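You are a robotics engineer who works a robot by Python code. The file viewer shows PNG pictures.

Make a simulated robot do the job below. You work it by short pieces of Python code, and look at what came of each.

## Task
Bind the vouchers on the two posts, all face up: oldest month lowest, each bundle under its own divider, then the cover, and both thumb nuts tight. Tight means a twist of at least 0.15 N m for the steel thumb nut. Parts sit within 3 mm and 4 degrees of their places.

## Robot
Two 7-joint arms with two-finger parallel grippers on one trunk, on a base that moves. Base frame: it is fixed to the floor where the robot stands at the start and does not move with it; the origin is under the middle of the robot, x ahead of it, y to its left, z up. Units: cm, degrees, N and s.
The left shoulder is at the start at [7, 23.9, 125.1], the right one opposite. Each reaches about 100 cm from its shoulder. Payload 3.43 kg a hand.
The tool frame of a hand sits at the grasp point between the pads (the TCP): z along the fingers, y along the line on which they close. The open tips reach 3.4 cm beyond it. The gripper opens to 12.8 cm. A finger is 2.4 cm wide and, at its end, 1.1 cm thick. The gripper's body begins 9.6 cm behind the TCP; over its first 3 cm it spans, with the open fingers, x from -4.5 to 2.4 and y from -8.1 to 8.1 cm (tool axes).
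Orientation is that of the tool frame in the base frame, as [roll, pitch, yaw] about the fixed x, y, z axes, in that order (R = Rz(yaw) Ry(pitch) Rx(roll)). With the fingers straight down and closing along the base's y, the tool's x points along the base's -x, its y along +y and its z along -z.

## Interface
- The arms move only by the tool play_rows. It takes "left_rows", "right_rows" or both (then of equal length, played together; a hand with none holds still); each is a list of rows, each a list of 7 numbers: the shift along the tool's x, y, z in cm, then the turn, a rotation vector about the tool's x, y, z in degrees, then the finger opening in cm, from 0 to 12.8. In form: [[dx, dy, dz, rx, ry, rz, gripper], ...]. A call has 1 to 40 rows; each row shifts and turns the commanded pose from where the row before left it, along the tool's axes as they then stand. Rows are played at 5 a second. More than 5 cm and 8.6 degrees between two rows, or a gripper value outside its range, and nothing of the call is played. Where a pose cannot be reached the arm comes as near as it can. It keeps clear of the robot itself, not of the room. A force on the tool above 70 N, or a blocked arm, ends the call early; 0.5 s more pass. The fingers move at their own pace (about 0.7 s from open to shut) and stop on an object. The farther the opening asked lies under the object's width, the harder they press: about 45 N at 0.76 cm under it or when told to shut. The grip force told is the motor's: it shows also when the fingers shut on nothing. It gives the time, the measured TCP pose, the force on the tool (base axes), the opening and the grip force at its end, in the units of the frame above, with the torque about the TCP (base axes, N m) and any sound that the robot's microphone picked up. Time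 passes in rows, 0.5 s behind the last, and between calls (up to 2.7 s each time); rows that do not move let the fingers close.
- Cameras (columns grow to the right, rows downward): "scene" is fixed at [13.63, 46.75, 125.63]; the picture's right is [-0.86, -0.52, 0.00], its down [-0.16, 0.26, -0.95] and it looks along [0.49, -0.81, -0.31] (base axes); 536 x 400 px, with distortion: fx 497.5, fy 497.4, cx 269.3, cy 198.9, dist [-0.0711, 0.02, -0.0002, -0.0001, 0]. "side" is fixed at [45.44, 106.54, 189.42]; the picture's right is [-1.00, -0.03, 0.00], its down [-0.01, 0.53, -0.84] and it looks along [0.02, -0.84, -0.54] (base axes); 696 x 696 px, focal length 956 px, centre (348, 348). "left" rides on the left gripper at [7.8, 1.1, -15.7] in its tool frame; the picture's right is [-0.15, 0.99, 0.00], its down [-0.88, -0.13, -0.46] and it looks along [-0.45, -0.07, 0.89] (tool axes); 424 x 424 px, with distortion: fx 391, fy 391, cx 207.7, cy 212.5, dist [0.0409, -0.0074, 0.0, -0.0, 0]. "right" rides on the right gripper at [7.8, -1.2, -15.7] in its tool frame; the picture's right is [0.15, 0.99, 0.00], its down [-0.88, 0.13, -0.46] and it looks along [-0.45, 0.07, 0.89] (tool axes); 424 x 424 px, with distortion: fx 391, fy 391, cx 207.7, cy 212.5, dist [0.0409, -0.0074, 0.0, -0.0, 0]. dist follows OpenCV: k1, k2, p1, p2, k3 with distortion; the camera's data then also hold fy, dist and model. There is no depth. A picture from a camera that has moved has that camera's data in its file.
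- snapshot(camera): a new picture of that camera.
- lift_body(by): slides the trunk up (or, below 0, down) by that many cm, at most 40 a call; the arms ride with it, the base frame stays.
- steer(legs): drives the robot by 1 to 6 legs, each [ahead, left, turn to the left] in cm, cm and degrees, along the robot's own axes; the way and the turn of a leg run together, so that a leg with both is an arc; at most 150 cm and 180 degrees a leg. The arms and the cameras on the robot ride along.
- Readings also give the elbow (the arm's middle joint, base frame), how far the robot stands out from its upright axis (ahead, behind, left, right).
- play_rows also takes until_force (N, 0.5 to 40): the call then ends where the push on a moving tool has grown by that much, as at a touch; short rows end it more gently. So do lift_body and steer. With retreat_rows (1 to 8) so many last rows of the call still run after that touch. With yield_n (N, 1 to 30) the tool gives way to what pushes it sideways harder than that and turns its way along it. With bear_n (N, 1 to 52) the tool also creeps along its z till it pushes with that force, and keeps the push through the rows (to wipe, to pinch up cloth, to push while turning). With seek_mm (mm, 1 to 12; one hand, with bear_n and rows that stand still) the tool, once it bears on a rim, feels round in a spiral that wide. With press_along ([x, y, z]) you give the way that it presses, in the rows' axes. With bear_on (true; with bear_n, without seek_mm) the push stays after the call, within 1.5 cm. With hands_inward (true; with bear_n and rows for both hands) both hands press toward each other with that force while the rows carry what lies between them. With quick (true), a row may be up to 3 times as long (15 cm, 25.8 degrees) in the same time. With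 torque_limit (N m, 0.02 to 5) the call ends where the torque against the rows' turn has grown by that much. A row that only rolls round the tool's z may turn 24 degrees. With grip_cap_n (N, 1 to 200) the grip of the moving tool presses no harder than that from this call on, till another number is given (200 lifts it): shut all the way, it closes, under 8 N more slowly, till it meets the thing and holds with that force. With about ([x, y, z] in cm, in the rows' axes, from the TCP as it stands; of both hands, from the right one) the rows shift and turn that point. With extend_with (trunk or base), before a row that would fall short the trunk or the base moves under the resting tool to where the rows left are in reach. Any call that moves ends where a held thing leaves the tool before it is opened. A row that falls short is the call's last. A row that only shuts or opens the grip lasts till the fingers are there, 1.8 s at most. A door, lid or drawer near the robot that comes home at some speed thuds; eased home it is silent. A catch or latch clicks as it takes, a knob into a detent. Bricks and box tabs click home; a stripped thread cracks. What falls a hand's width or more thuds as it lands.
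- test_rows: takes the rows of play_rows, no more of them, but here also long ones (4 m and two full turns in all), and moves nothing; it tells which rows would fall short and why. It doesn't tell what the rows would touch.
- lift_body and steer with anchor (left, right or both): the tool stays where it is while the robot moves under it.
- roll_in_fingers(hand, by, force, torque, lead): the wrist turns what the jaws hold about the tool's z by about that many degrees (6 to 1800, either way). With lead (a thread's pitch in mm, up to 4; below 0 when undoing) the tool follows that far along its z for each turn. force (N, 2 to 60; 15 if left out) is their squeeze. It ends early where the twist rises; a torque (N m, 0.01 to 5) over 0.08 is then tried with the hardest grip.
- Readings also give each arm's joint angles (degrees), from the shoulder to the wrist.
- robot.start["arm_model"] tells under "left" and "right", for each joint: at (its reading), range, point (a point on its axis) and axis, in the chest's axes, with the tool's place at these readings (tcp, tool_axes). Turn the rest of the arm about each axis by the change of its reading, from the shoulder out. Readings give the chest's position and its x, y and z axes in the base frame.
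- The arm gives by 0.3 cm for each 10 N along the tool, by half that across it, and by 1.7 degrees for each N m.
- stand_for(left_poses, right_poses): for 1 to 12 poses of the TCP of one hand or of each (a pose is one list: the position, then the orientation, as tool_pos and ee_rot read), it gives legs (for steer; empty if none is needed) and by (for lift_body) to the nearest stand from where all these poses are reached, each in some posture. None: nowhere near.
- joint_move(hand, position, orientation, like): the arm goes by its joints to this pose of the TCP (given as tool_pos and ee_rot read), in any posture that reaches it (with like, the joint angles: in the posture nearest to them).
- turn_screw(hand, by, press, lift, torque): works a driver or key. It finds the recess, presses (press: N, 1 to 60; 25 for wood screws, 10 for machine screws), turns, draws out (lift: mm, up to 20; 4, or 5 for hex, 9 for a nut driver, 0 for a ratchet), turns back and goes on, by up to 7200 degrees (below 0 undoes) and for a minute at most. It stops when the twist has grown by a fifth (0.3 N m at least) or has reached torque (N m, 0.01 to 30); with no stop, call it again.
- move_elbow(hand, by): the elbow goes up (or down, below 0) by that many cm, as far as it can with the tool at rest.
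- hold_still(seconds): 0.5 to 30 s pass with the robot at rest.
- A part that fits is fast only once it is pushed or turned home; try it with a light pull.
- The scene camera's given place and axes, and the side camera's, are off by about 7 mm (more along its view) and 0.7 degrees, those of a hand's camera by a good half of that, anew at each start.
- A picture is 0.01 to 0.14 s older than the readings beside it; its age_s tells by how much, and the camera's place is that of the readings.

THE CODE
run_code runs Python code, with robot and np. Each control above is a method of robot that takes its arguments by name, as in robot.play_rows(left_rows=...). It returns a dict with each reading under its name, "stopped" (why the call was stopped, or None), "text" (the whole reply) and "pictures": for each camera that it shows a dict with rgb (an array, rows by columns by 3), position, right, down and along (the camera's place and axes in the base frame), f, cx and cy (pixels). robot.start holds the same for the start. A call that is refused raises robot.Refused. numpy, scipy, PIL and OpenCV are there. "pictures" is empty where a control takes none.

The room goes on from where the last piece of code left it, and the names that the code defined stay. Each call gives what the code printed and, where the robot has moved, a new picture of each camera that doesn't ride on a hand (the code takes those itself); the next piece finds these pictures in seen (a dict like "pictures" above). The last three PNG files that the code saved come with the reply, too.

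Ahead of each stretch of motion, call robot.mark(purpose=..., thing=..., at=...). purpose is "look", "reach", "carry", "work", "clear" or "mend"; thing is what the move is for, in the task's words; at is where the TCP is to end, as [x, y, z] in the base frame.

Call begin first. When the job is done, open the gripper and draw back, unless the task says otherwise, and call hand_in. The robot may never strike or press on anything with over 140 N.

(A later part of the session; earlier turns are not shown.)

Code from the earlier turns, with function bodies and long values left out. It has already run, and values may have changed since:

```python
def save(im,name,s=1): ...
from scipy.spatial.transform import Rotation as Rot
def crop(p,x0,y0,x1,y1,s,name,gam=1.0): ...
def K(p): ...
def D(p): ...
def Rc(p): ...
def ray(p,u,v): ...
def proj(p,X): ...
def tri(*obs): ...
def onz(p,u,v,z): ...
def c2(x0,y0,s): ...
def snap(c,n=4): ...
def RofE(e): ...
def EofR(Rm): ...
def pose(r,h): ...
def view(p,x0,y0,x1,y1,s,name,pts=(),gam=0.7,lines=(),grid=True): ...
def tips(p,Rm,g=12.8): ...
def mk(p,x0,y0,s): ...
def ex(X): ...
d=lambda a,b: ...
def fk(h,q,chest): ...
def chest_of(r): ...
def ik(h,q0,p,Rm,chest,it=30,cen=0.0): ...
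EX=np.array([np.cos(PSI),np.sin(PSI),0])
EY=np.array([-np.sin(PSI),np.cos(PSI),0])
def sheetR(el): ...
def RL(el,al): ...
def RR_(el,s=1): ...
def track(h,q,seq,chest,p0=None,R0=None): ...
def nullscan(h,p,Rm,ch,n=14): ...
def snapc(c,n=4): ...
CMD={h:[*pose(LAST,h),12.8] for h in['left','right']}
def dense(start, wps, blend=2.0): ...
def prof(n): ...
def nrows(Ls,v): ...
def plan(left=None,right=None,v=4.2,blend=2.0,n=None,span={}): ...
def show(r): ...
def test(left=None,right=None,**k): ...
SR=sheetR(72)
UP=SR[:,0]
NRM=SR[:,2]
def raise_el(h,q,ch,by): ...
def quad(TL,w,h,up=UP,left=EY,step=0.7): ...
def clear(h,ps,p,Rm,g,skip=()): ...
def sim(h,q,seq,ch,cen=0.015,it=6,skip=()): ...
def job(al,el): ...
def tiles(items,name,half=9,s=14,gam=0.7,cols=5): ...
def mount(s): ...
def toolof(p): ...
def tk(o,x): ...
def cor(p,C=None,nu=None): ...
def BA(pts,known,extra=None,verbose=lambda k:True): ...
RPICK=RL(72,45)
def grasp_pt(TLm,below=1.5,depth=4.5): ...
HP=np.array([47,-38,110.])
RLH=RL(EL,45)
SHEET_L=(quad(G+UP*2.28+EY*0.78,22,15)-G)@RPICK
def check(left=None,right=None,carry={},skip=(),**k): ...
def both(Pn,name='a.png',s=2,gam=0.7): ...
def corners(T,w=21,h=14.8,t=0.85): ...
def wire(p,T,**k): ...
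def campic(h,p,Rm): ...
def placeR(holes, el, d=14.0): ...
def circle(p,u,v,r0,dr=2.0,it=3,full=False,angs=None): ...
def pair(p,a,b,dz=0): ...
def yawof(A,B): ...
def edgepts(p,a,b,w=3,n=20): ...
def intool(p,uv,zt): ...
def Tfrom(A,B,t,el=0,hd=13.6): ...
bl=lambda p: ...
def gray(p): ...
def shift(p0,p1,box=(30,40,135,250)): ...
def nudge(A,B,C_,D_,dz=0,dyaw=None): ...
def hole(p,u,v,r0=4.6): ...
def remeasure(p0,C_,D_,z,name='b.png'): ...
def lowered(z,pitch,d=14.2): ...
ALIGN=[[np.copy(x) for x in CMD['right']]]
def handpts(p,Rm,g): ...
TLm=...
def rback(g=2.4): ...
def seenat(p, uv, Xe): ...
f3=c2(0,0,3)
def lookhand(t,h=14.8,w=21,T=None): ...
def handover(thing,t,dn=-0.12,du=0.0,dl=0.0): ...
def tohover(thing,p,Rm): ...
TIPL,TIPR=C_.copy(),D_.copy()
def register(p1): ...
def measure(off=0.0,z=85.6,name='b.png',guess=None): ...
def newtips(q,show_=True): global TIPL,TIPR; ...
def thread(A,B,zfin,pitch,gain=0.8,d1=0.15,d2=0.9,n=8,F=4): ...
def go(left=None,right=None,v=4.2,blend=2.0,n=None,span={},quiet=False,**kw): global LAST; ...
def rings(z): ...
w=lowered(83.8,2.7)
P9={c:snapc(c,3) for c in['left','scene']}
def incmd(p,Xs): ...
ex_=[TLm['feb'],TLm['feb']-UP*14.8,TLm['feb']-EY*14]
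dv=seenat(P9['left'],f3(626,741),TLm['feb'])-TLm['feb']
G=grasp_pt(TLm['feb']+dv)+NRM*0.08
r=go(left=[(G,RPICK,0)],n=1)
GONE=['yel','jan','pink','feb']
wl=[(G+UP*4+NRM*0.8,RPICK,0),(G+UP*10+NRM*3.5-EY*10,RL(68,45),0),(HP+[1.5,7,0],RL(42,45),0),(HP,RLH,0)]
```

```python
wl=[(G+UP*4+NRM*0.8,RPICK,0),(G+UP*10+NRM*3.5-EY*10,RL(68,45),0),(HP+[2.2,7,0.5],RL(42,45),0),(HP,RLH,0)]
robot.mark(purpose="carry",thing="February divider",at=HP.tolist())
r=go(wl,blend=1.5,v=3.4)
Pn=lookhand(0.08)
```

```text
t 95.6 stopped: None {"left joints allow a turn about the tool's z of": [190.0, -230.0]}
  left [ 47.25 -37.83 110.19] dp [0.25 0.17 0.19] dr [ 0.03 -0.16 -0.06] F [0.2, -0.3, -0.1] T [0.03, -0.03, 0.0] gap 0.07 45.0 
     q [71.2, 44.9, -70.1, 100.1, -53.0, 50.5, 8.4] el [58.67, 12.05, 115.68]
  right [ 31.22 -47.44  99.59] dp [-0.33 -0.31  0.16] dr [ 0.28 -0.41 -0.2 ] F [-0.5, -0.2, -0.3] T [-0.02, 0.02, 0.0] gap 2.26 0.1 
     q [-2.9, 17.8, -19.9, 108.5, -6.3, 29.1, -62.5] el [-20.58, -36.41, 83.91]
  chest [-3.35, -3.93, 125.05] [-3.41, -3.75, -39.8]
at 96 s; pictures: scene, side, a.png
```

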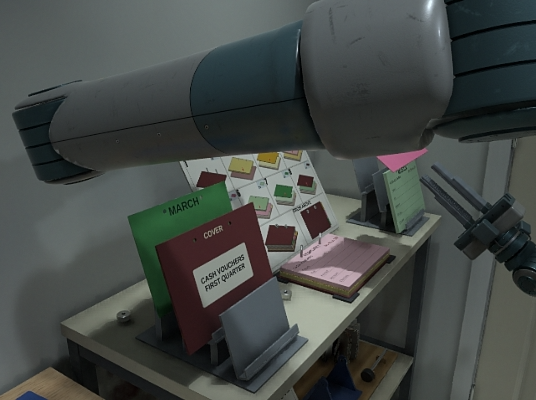

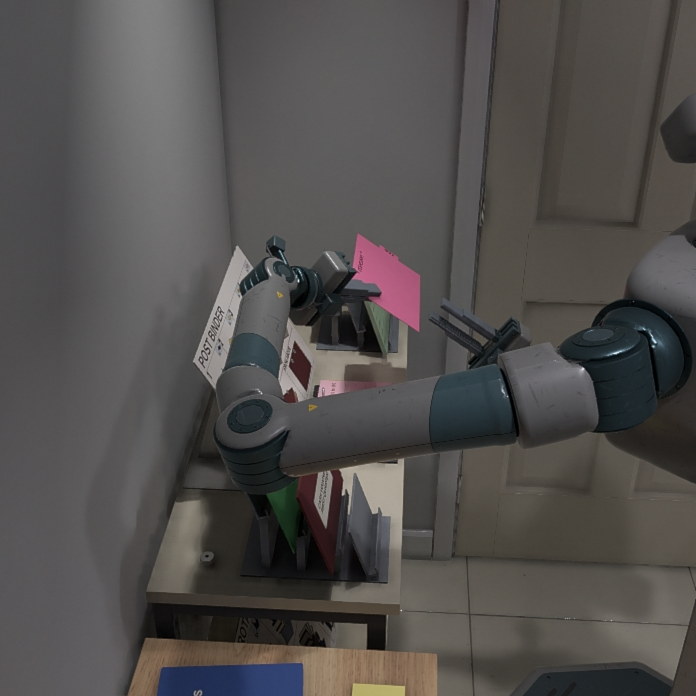

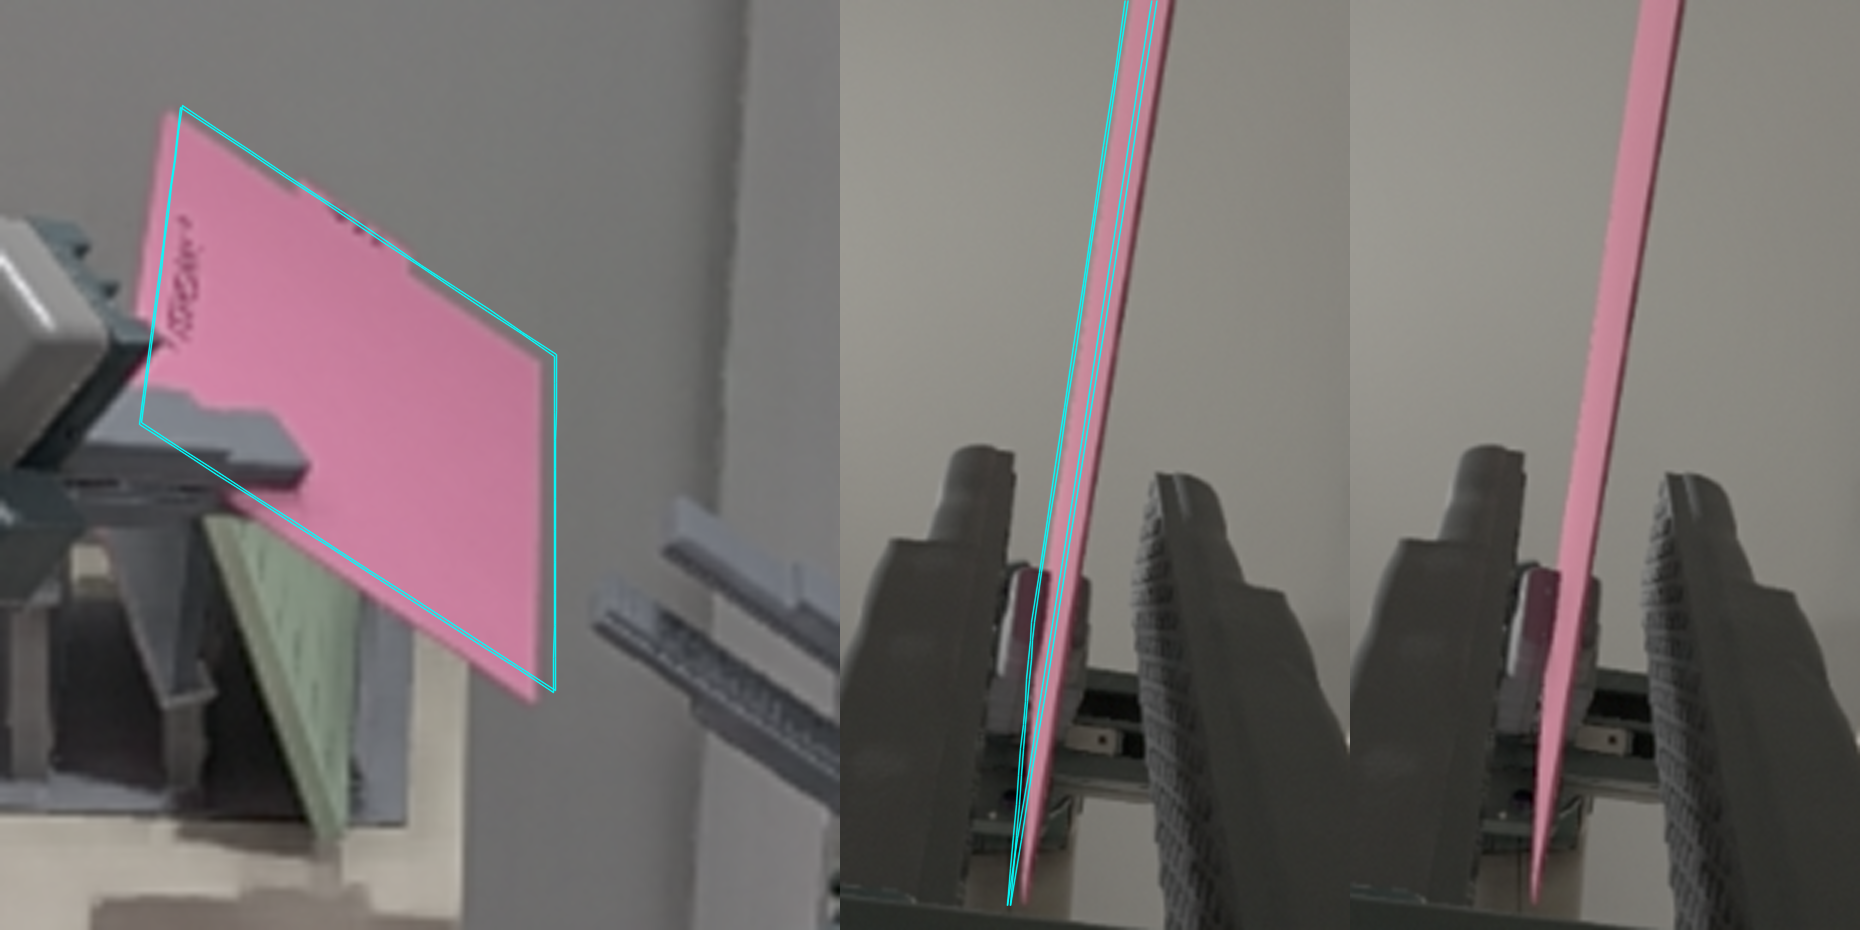

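```python
CMD['right'][0]=CMD['right'][0]+[-0.15,-0.25,0.05]
handover("February divider",0.06,dn=-0.29,du=0.36,dl=0.2)
r=tohover("February divider",np.array([40.7,-40.5,85.75])-EX*1.9,ALIGN[0][1])
A,B,q=measure(1.9,85.55);newtips(q)
```

```text
t 97.5 stopped: None {'left_mean force': [-1.11, -0.1, 0.24], 'right_mean force': [0.36, -0.32, 0.29], "right joints allow a turn about the tool's z of": [300.0, -150.0]}
  left [ 47.24 -37.79 110.21] dp [0.24 0.21 0.21] dr [-0.11 -0.15  0.  ] F [-1.1, 0.1, 1.4] T [-0.03, 0.02, -0.07] gap 0.07 44.4 
     q [71.2, 45.0, -70.0, 100.2, -53.0, 50.5, 8.4] el [58.67, 12.05, 115.68]
  right [ 36.18 -47.24 102.52] dp [-0.34 -0.12 -0.04] dr [ 0.2  -0.11 -0.3 ] F [0.6, -0.4, 0.3] T [-0.04, 0.1, -0.09] gap 0.03 43.1 
     q [3.4, 14.8, -22.5, 107.9, -7.5, 22.7, -62.1] el [-15.55, -37.53, 83.72]
  chest [-3.33, -3.92, 125.05] [-3.41, -3.76, -39.8]
t 98.1 stopped: None {'left_mean force': [0.02, -0.36, -0.15], 'right_mean force': [0.41, -0.11, 0.04], "left joints allow a turn about the tool's z of": [190.0, -230.0]}
  left [ 47.16 -37.74 110.01] dp [0.16 0.26 0.01] dr [-0.1  -0.15  0.6 ] F [-0.6, -0.2, 0.1] T [0.0, 0.01, 0.02] gap 2.45 0.2 
     q [71.2, 45.2, -70.1, 100.6, -53.3, 49.9, 9.0] el [58.97, 12.22, 115.69]
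  right [ 36.15 -47.23 102.51] dp [-0.37 -0.11 -0.05] dr [ 0.29 -0.21 -0.2 ] F [0.3, 0.2, -0.6] T [-0.03, 0.06, -0.02] gap 0.03 43.0 
     q [3.4, 14.9, -22.5, 107.9, -7.5, 22.8, -62.0] el [-15.55, -37.53, 83.72]
  chest [-3.33, -3.91, 125.05] [-3.41, -3.76, -39.8]
t 102.5 stopped: None {"left joints allow a turn about the tool's z of": [180.0, -160.0], "right joints allow a turn about the tool's z of": [220.0, -190.0]}
  left [ 53.58 -32.06  93.24] dp [0.28 0.14 0.04] dr [ 0.19 -0.23  0.47] F [-0.4, 0.0, -0.7] T [0.01, 0.03, -0.01] gap 2.45 0.1 
     q [75.8, 46.3, -87.4, 108.5, -102.7, 57.5, 11.8] el [59.51, 12.63, 116.97]
  right [ 38.89 -40.45  85.84] dp [ 0.09 -0.02  0.09] dr [ 0.18 -0.51 -0.05] F [-0.3, 0.4, -0.4] T [0.02, 0.03, 0.02] gap 0.03 43.0 
     q [2.3, 20.6, -37.7, 109.1, -11.5, -8.0, -61.0] el [-18.73, -39.42, 84.36]
  chest [-3.34, -3.9, 125.04] [-3.41, -3.76, -39.8]
register 15 [ 0.18 -0.   -0.02  0.01  0.18 -0.08] res 0.05
[[194.88, 147.25, 4.45, 0.04], [180.53, 26.45, 4.49, 0.04]]
hole - tip  L [-1.56  0.16  0.77]  R [-1.54  0.15  0.77] yaw 0.12
tips [ 55.13 -36.75  84.84] [ 54.8  -44.73  84.84] moved [-0.  0.  0.] [-0.01  0.01  0.  ] spacing 7.98
at 102 s; pictures: scene, side, b.png, c.png
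```

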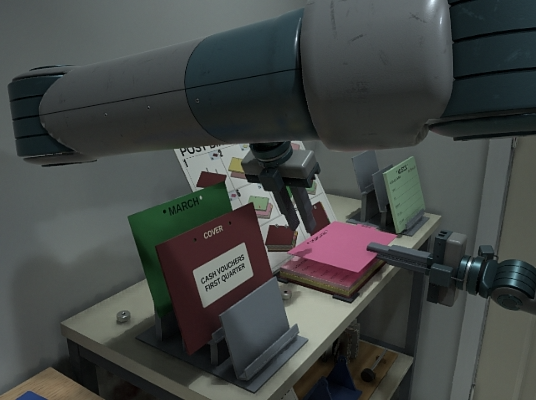

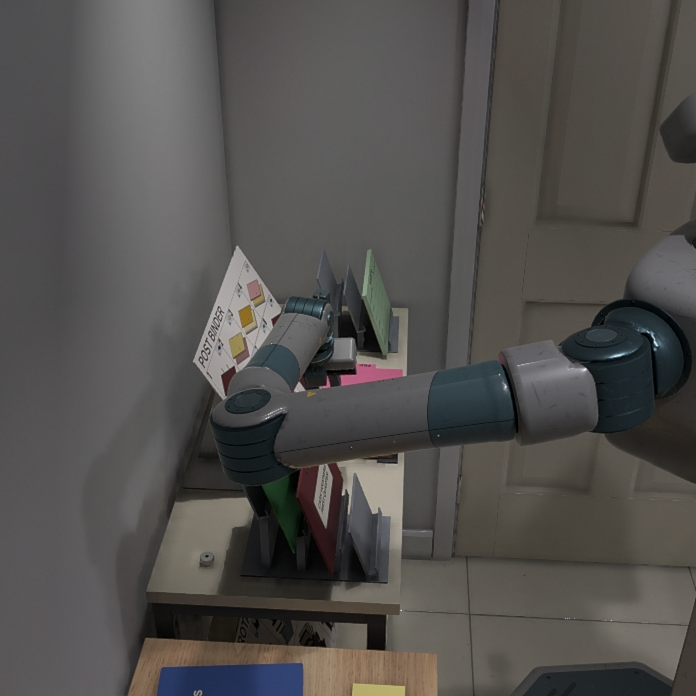

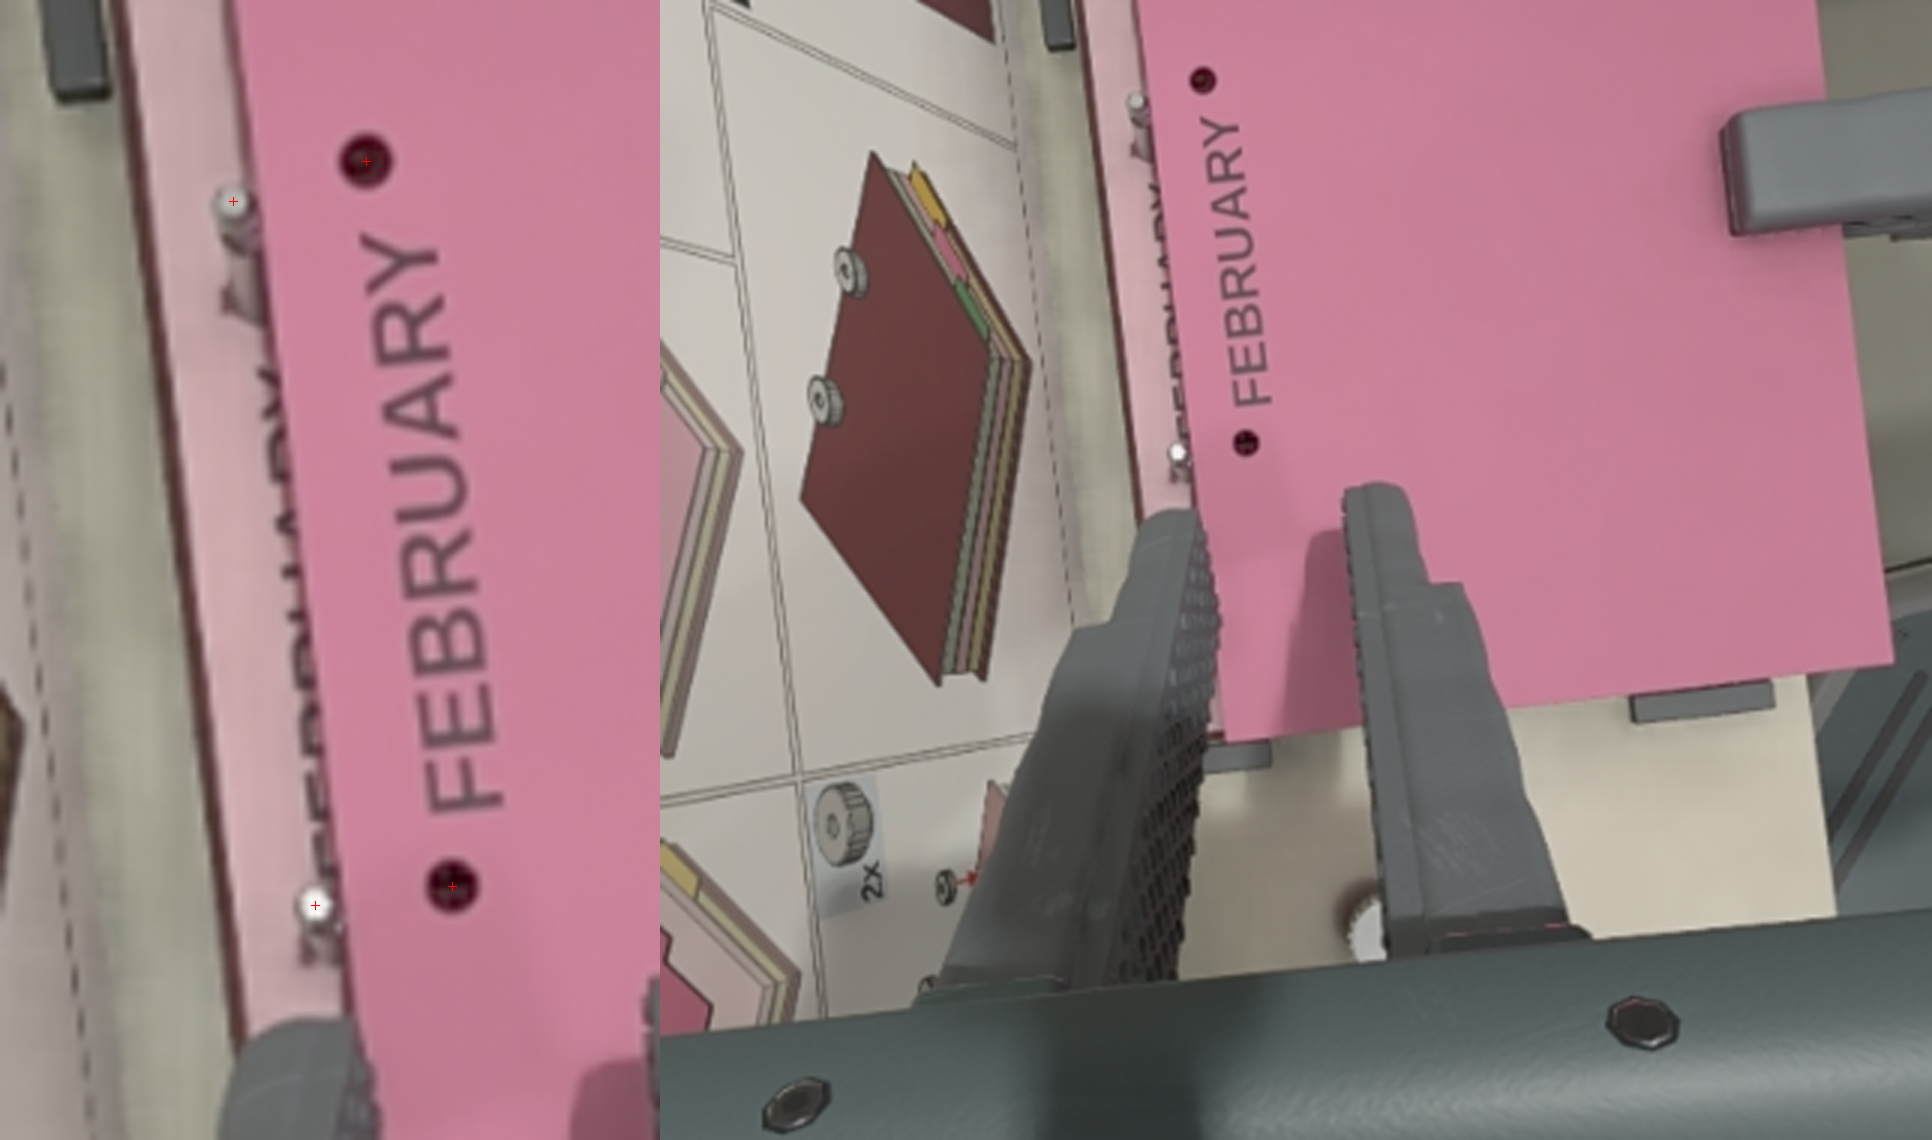

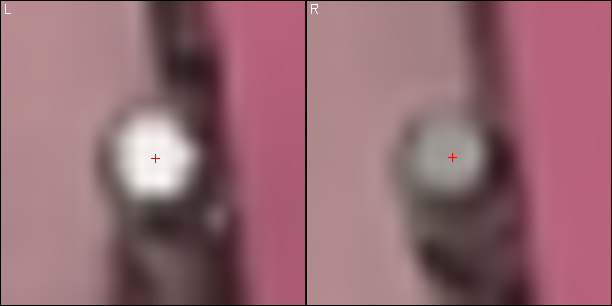

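```python
robot.mark(purpose="carry",thing="February divider",at=[40.4,-40.6,84.55])
w=nudge(A,B,TIPL,TIPR,-0.2);keep=CMD['right'];CMD['right']=list(w);w=lowered(w[0][2]+14.2*np.sin(np.radians(4)),4);CMD['right']=keep
w=(w[0]+[-0.03,0.0,0],w[1],0)
r=go(right=[w],n=4)
A,B,q=measure(0,85.35)
```

```text
t 103.8 stopped: None {"right joints allow a turn about the tool's z of": [170.0, -220.0]}
  left [ 53.56 -32.05  93.25] dp [0.26 0.15 0.05] dr [ 0.19 -0.23  0.47] F [0.3, -0.2, 0.2] T [0.0, 0.01, 0.0] gap 2.45 0.1 
     q [75.8, 46.3, -87.4, 108.6, -102.8, 57.6, 11.9] el [59.51, 12.63, 116.97]
  right [ 40.35 -40.36  86.66] dp [0.   0.17 0.12] dr [ 0.09 -0.3  -0.04] F [-0.5, -1.1, 0.1] T [0.0, 0.05, -0.01] gap 0.03 42.8 
     q [6.3, 21.5, -41.0, 111.1, -9.4, -16.4, -60.4] el [-16.98, -41.41, 84.79]
  chest [-3.34, -3.91, 125.04] [-3.41, -3.76, -39.8]
register 15 [ 0.14 -0.05 -0.1   0.07  0.07 -0.  ] res 0.05
[[173.27, 151.79, 4.51, 0.08], [159.26, 31.86, 4.51, 0.08]]
hole - tip  L [-0.09  0.2   0.49]  R [-0.06  0.18  0.49] yaw 0.18
at 104 s; pictures: scene, side, b.png
```

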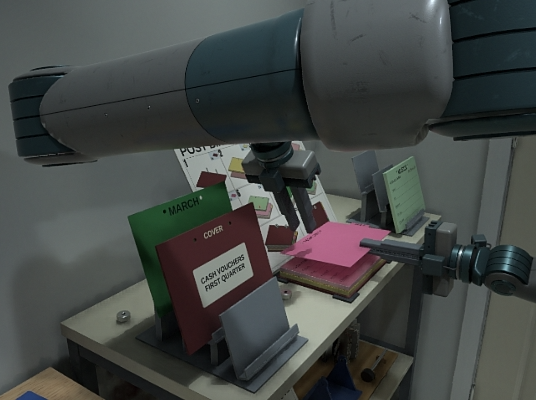

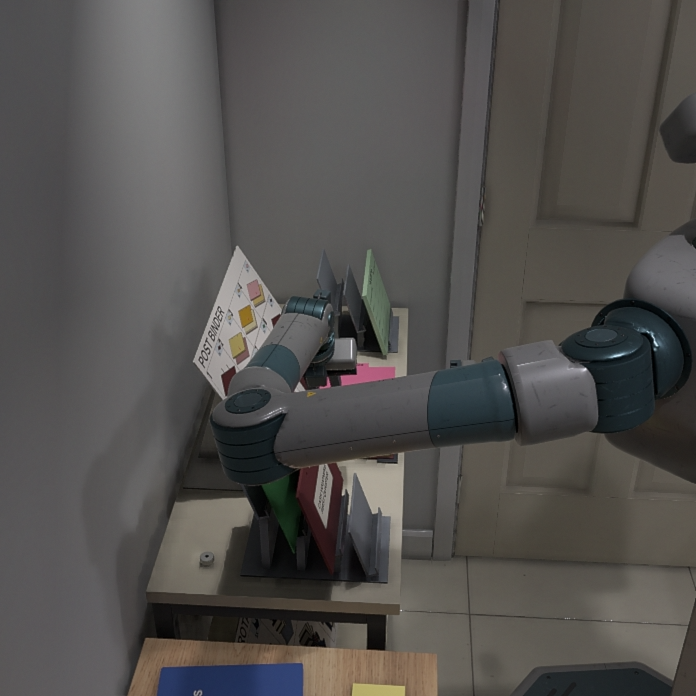

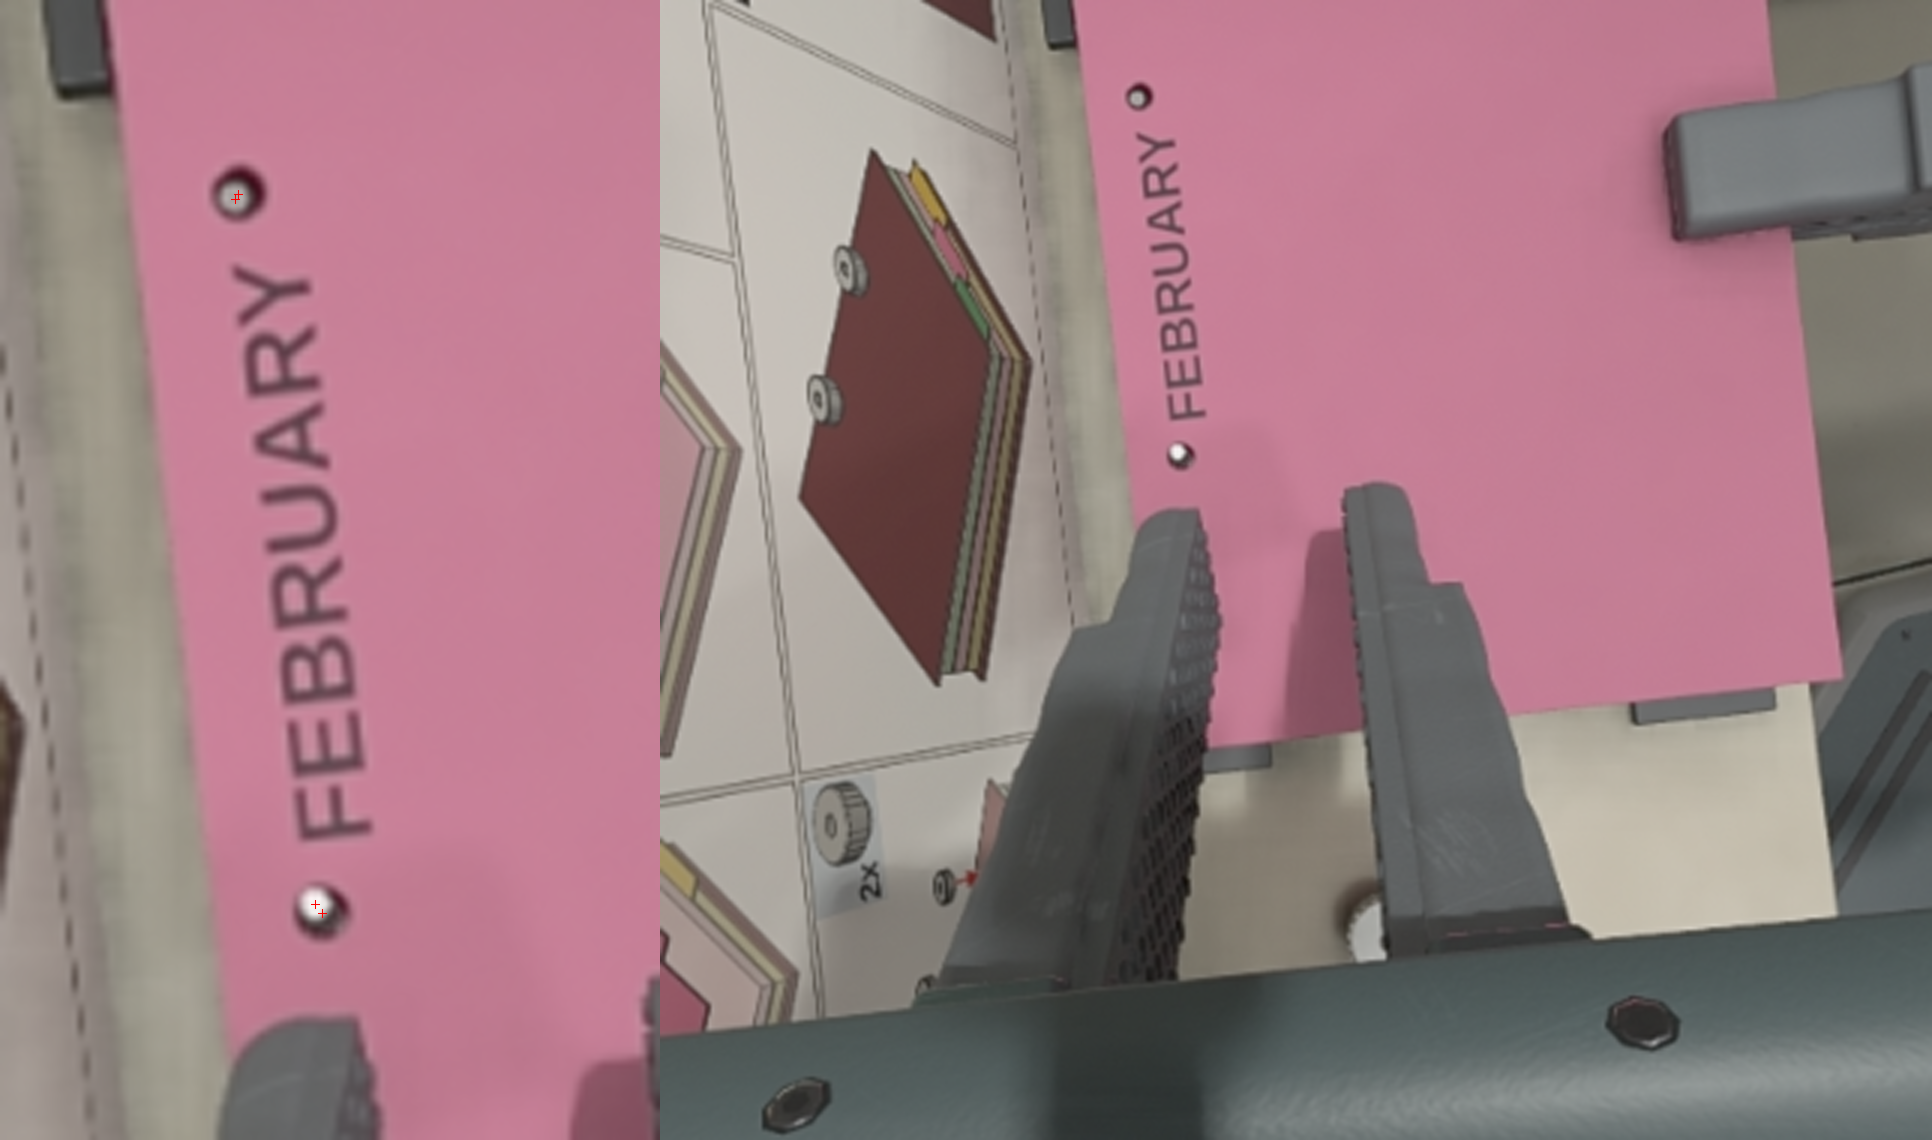

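```python
c=CMD['right']
r=go(right=[(c[0]+[0.04,-0.18,-0.15],c[1],0),(c[0]+[0.04,-0.18,-0.7],c[1],0)],n=4,blend=0.05,until_force=3)
A,B,q=measure(0,84.6)
```

```text
t 105.0 stopped: None {"right joints allow a turn about the tool's z of": [180.0, -220.0]}
  left [ 53.57 -32.04  93.25] dp [0.27 0.16 0.05] dr [ 0.19 -0.23  0.47] F [-0.2, 0.0, -0.5] T [-0.02, 0.04, 0.0] gap 2.45 0.0 
     q [75.8, 46.3, -87.4, 108.6, -102.8, 57.6, 11.9] el [59.51, 12.63, 116.97]
  right [ 40.35 -40.55  85.87] dp [-0.04  0.16  0.03] dr [ 0.18 -0.51  0.06] F [0.6, -0.5, 0.0] T [-0.01, -0.02, 0.06] gap 0.03 43.3 
     q [6.2, 21.5, -40.7, 109.8, -9.5, -14.9, -60.2] el [-17.39, -41.55, 84.8]
  chest [-3.34, -3.9, 125.04] [-3.41, -3.75, -39.8]
register 15 [ 0.13 -0.05 -0.09  0.09  0.05  0.  ] res 0.04
[[172.93, 149.01, 4.48, 0.08], [159.26, 31.44, 4.48, 0.11]]
hole - tip  L [-0.06 -0.07 -0.05]  R [-0.04 -0.09 -0.05] yaw 0.16
at 105 s; pictures: scene, side, b.png
```

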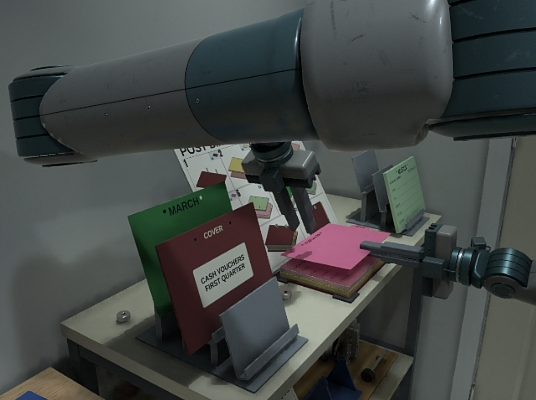

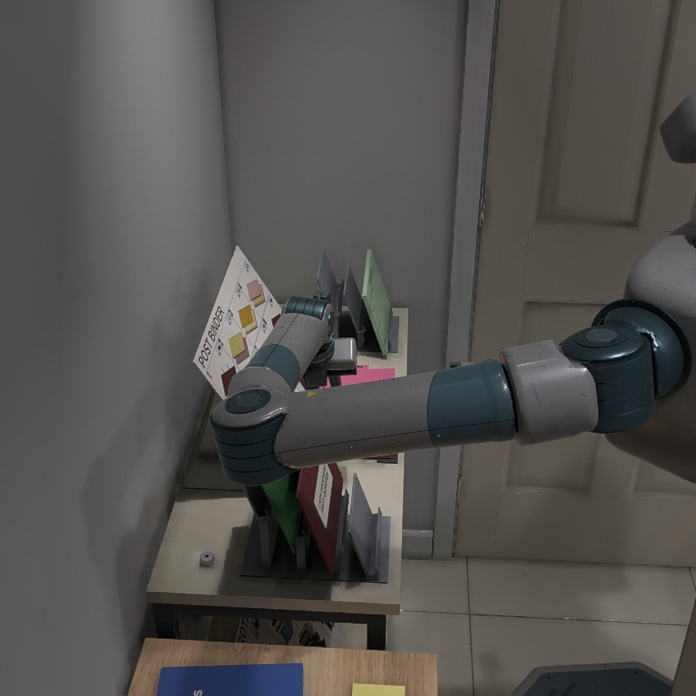

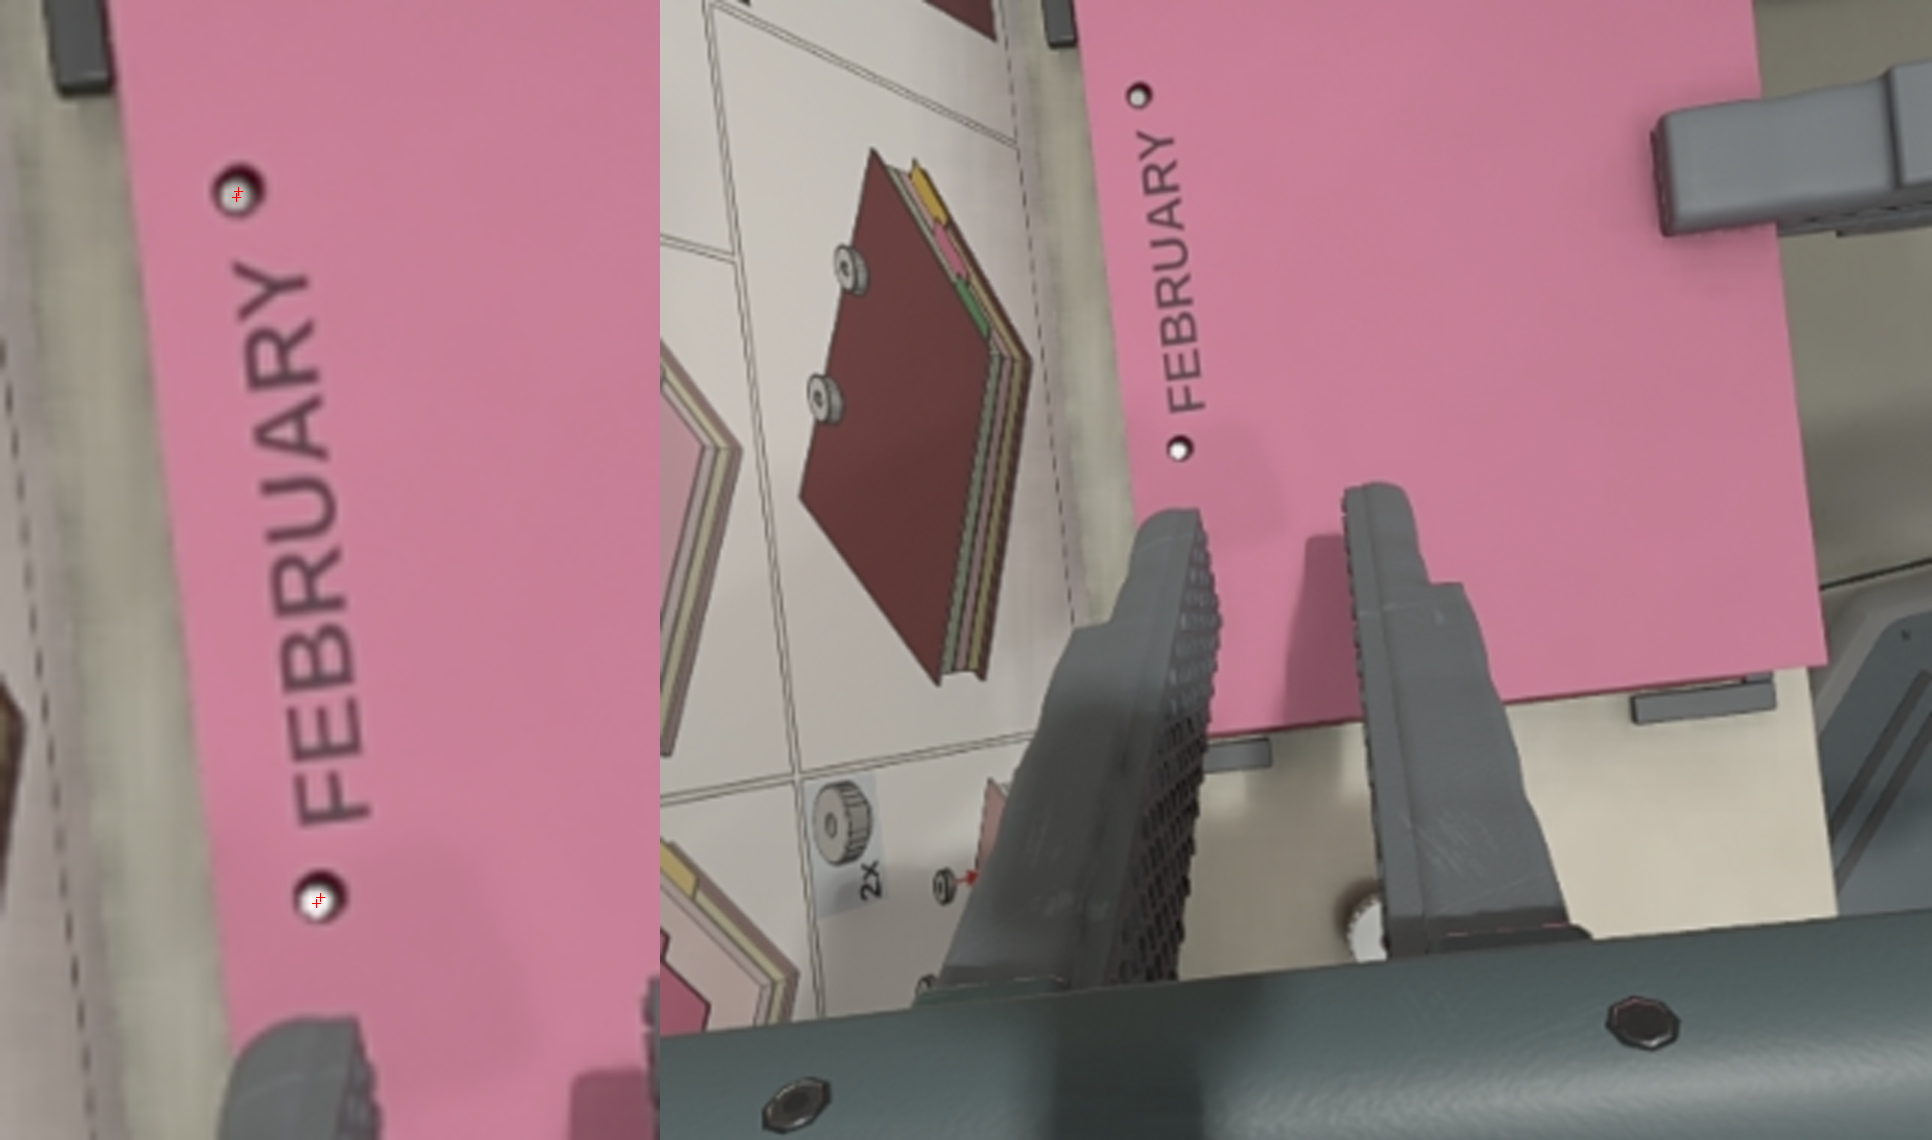

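```python
c=CMD['right'];d_=np.array([0.03,0.11,0]);w=lowered(84.55,1.5)
r=go(right=[(c[0]+d_+[0,0,-0.15],c[1],0),(c[0]+d_+[0,0,-1.1],c[1],0),(w[0]+d_,w[1],0)],n=7,blend=0.08,until_force=3.5)
q=rings(83.85);both({'left':q,'right':snapc('right',2)},'b.png',gam=0.55)
```

```text
t 106.7 stopped: stopped in row 6 (right hand): the force on the tool changed by as much as was asked; the commanded pose now lies on the row's line, as far along as the tool got {"right joints allow a turn about the tool's z of": [180.0, -220.0], 'stopped in row 6 (right hand)': "the force on the tool changed by as much as was asked; the commanded pose now lies on the row's line, as far along as the tool got"}
  left [ 53.57 -32.05  93.23] dp [0.27 0.15 0.03] dr [ 0.19 -0.23  0.47] F [1.1, -0.2, -0.6] T [0.0, 0.0, 0.01] gap 2.45 0.1 
     q [75.8, 46.3, -87.4, 108.6, -102.8, 57.6, 11.9] el [59.1, 12.63, 117.14]
  right [ 40.33 -40.45  84.96] dp [-0.09  0.15 -0.09] dr [ 0.07 -0.8  -0.14] F [1.5, -0.2, 1.3] T [-0.09, -0.26, -0.02] gap 0.03 42.7 
     q [5.3, 20.7, -40.2, 108.6, -10.5, -13.4, -60.4] el [-17.28, -40.81, 84.48]
  chest [-3.34, -3.9, 125.04] [-3.41, -3.76, -39.8]
register 15 [ 0.14 -0.04 -0.11  0.05  0.03  0.01] res 0.03
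at 107 s; pictures: scene, side, a.png, b.png
```

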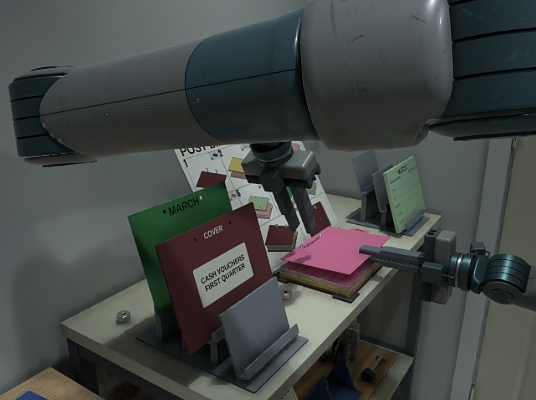

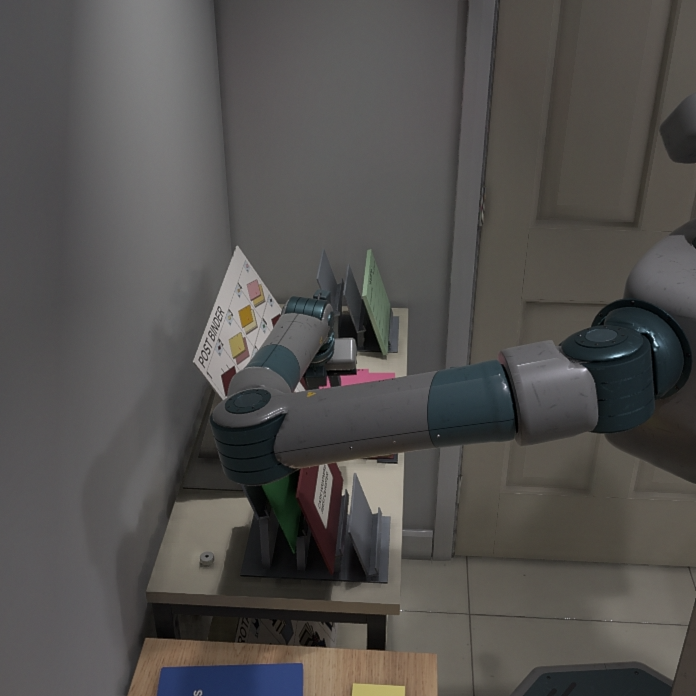

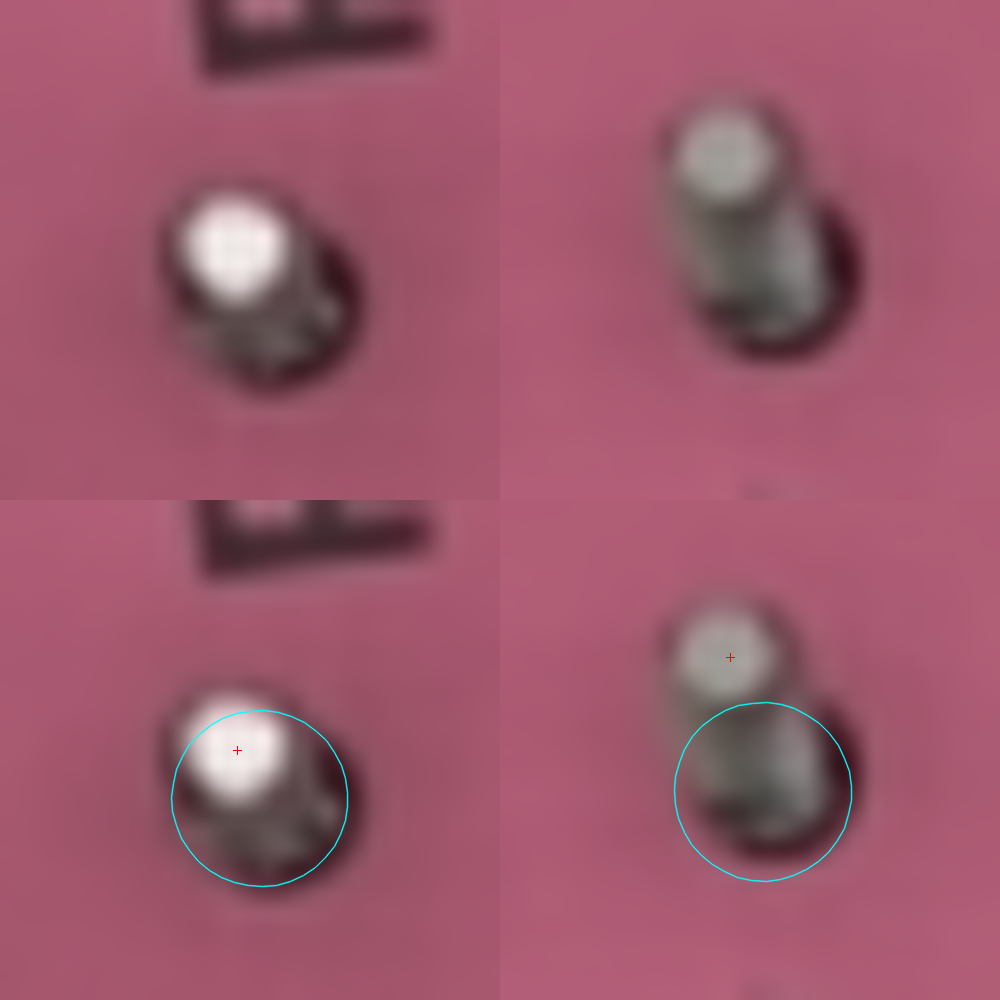

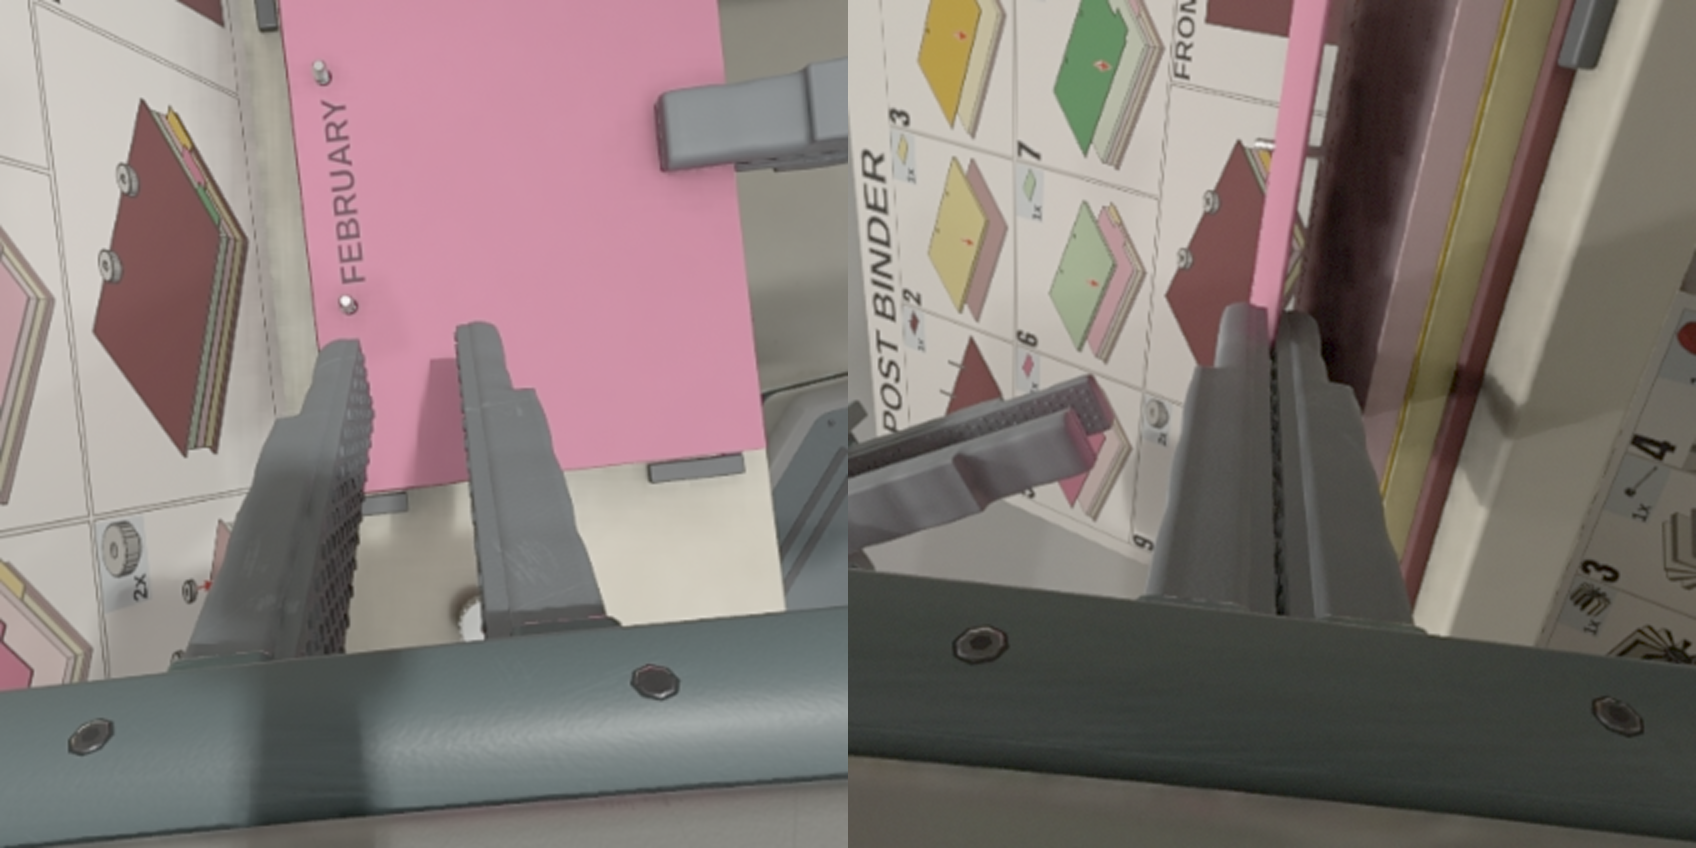

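```python
c=CMD['right'];d_=np.array([0.14,0.0,0]);w=lowered(84.62,1.5)
robot.mark(purpose="mend",thing="February divider",at=(w[0]+d_).round(1).tolist())
def rowsto(h,poses):
    rows=[];p,Rm,g=CMD[h]
    for p1,R1,g1 in poses:
        rows.append([float(x) for x in np.r_[Rm.T@(p1-p),np.degrees(Rot.from_matrix(Rm.T@R1).as_rotvec()),g1].round(4)]);p,Rm=p1,R1
    return rows
w1=lowered(84.85,0.5)
ps_=[(c[0]+d_*0.6,c[1],0),(c[0]+d_,c[1],0),(c[0]+d_-[0,0,0.06],c[1],0),(w1[0]+d_,w1[1],0),(w[0]+d_,w[1],0)]
r=robot.play_rows(right_rows=rowsto('right',ps_),until_force=4);LAST=r
if not r['stopped']: CMD['right']=list(ps_[-1])
show(r)
q=rings(83.1);both({'left':q,'right':snapc('right',2)},'b.png',gam=0.55)
```

```text
t 108.9 stopped: None {"right joints allow a turn about the tool's z of": [170.0, -220.0]}
  left [ 53.56 -32.06  93.25] dp [0.26 0.14 0.05] dr [ 0.19 -0.23  0.47] F [-0.6, 0.3, 0.5] T [-0.01, 0.01, -0.02] gap 2.45 0.0 
     q [75.8, 46.3, -87.4, 108.6, -102.8, 57.6, 11.9] el [58.98, 12.63, 117.25]
  right [ 40.46 -40.5   84.5 ] dp [-0.13  0.1  -0.12] dr [ 0.13  0.7  -0.04] F [-0.7, -0.1, 0.0] T [-0.06, 0.12, -0.01] gap 0.03 42.6 
     q [6.9, 21.7, -42.0, 109.3, -9.2, -17.4, -60.1] el [-16.69, -41.78, 84.95]
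  chest [-3.34, -3.92, 125.04] [-3.41, -3.76, -39.8]
register 15 [ 0.13 -0.05 -0.09  0.08  0.07  0.01] res 0.05
at 109 s; pictures: scene, side, a.png, b.png
```

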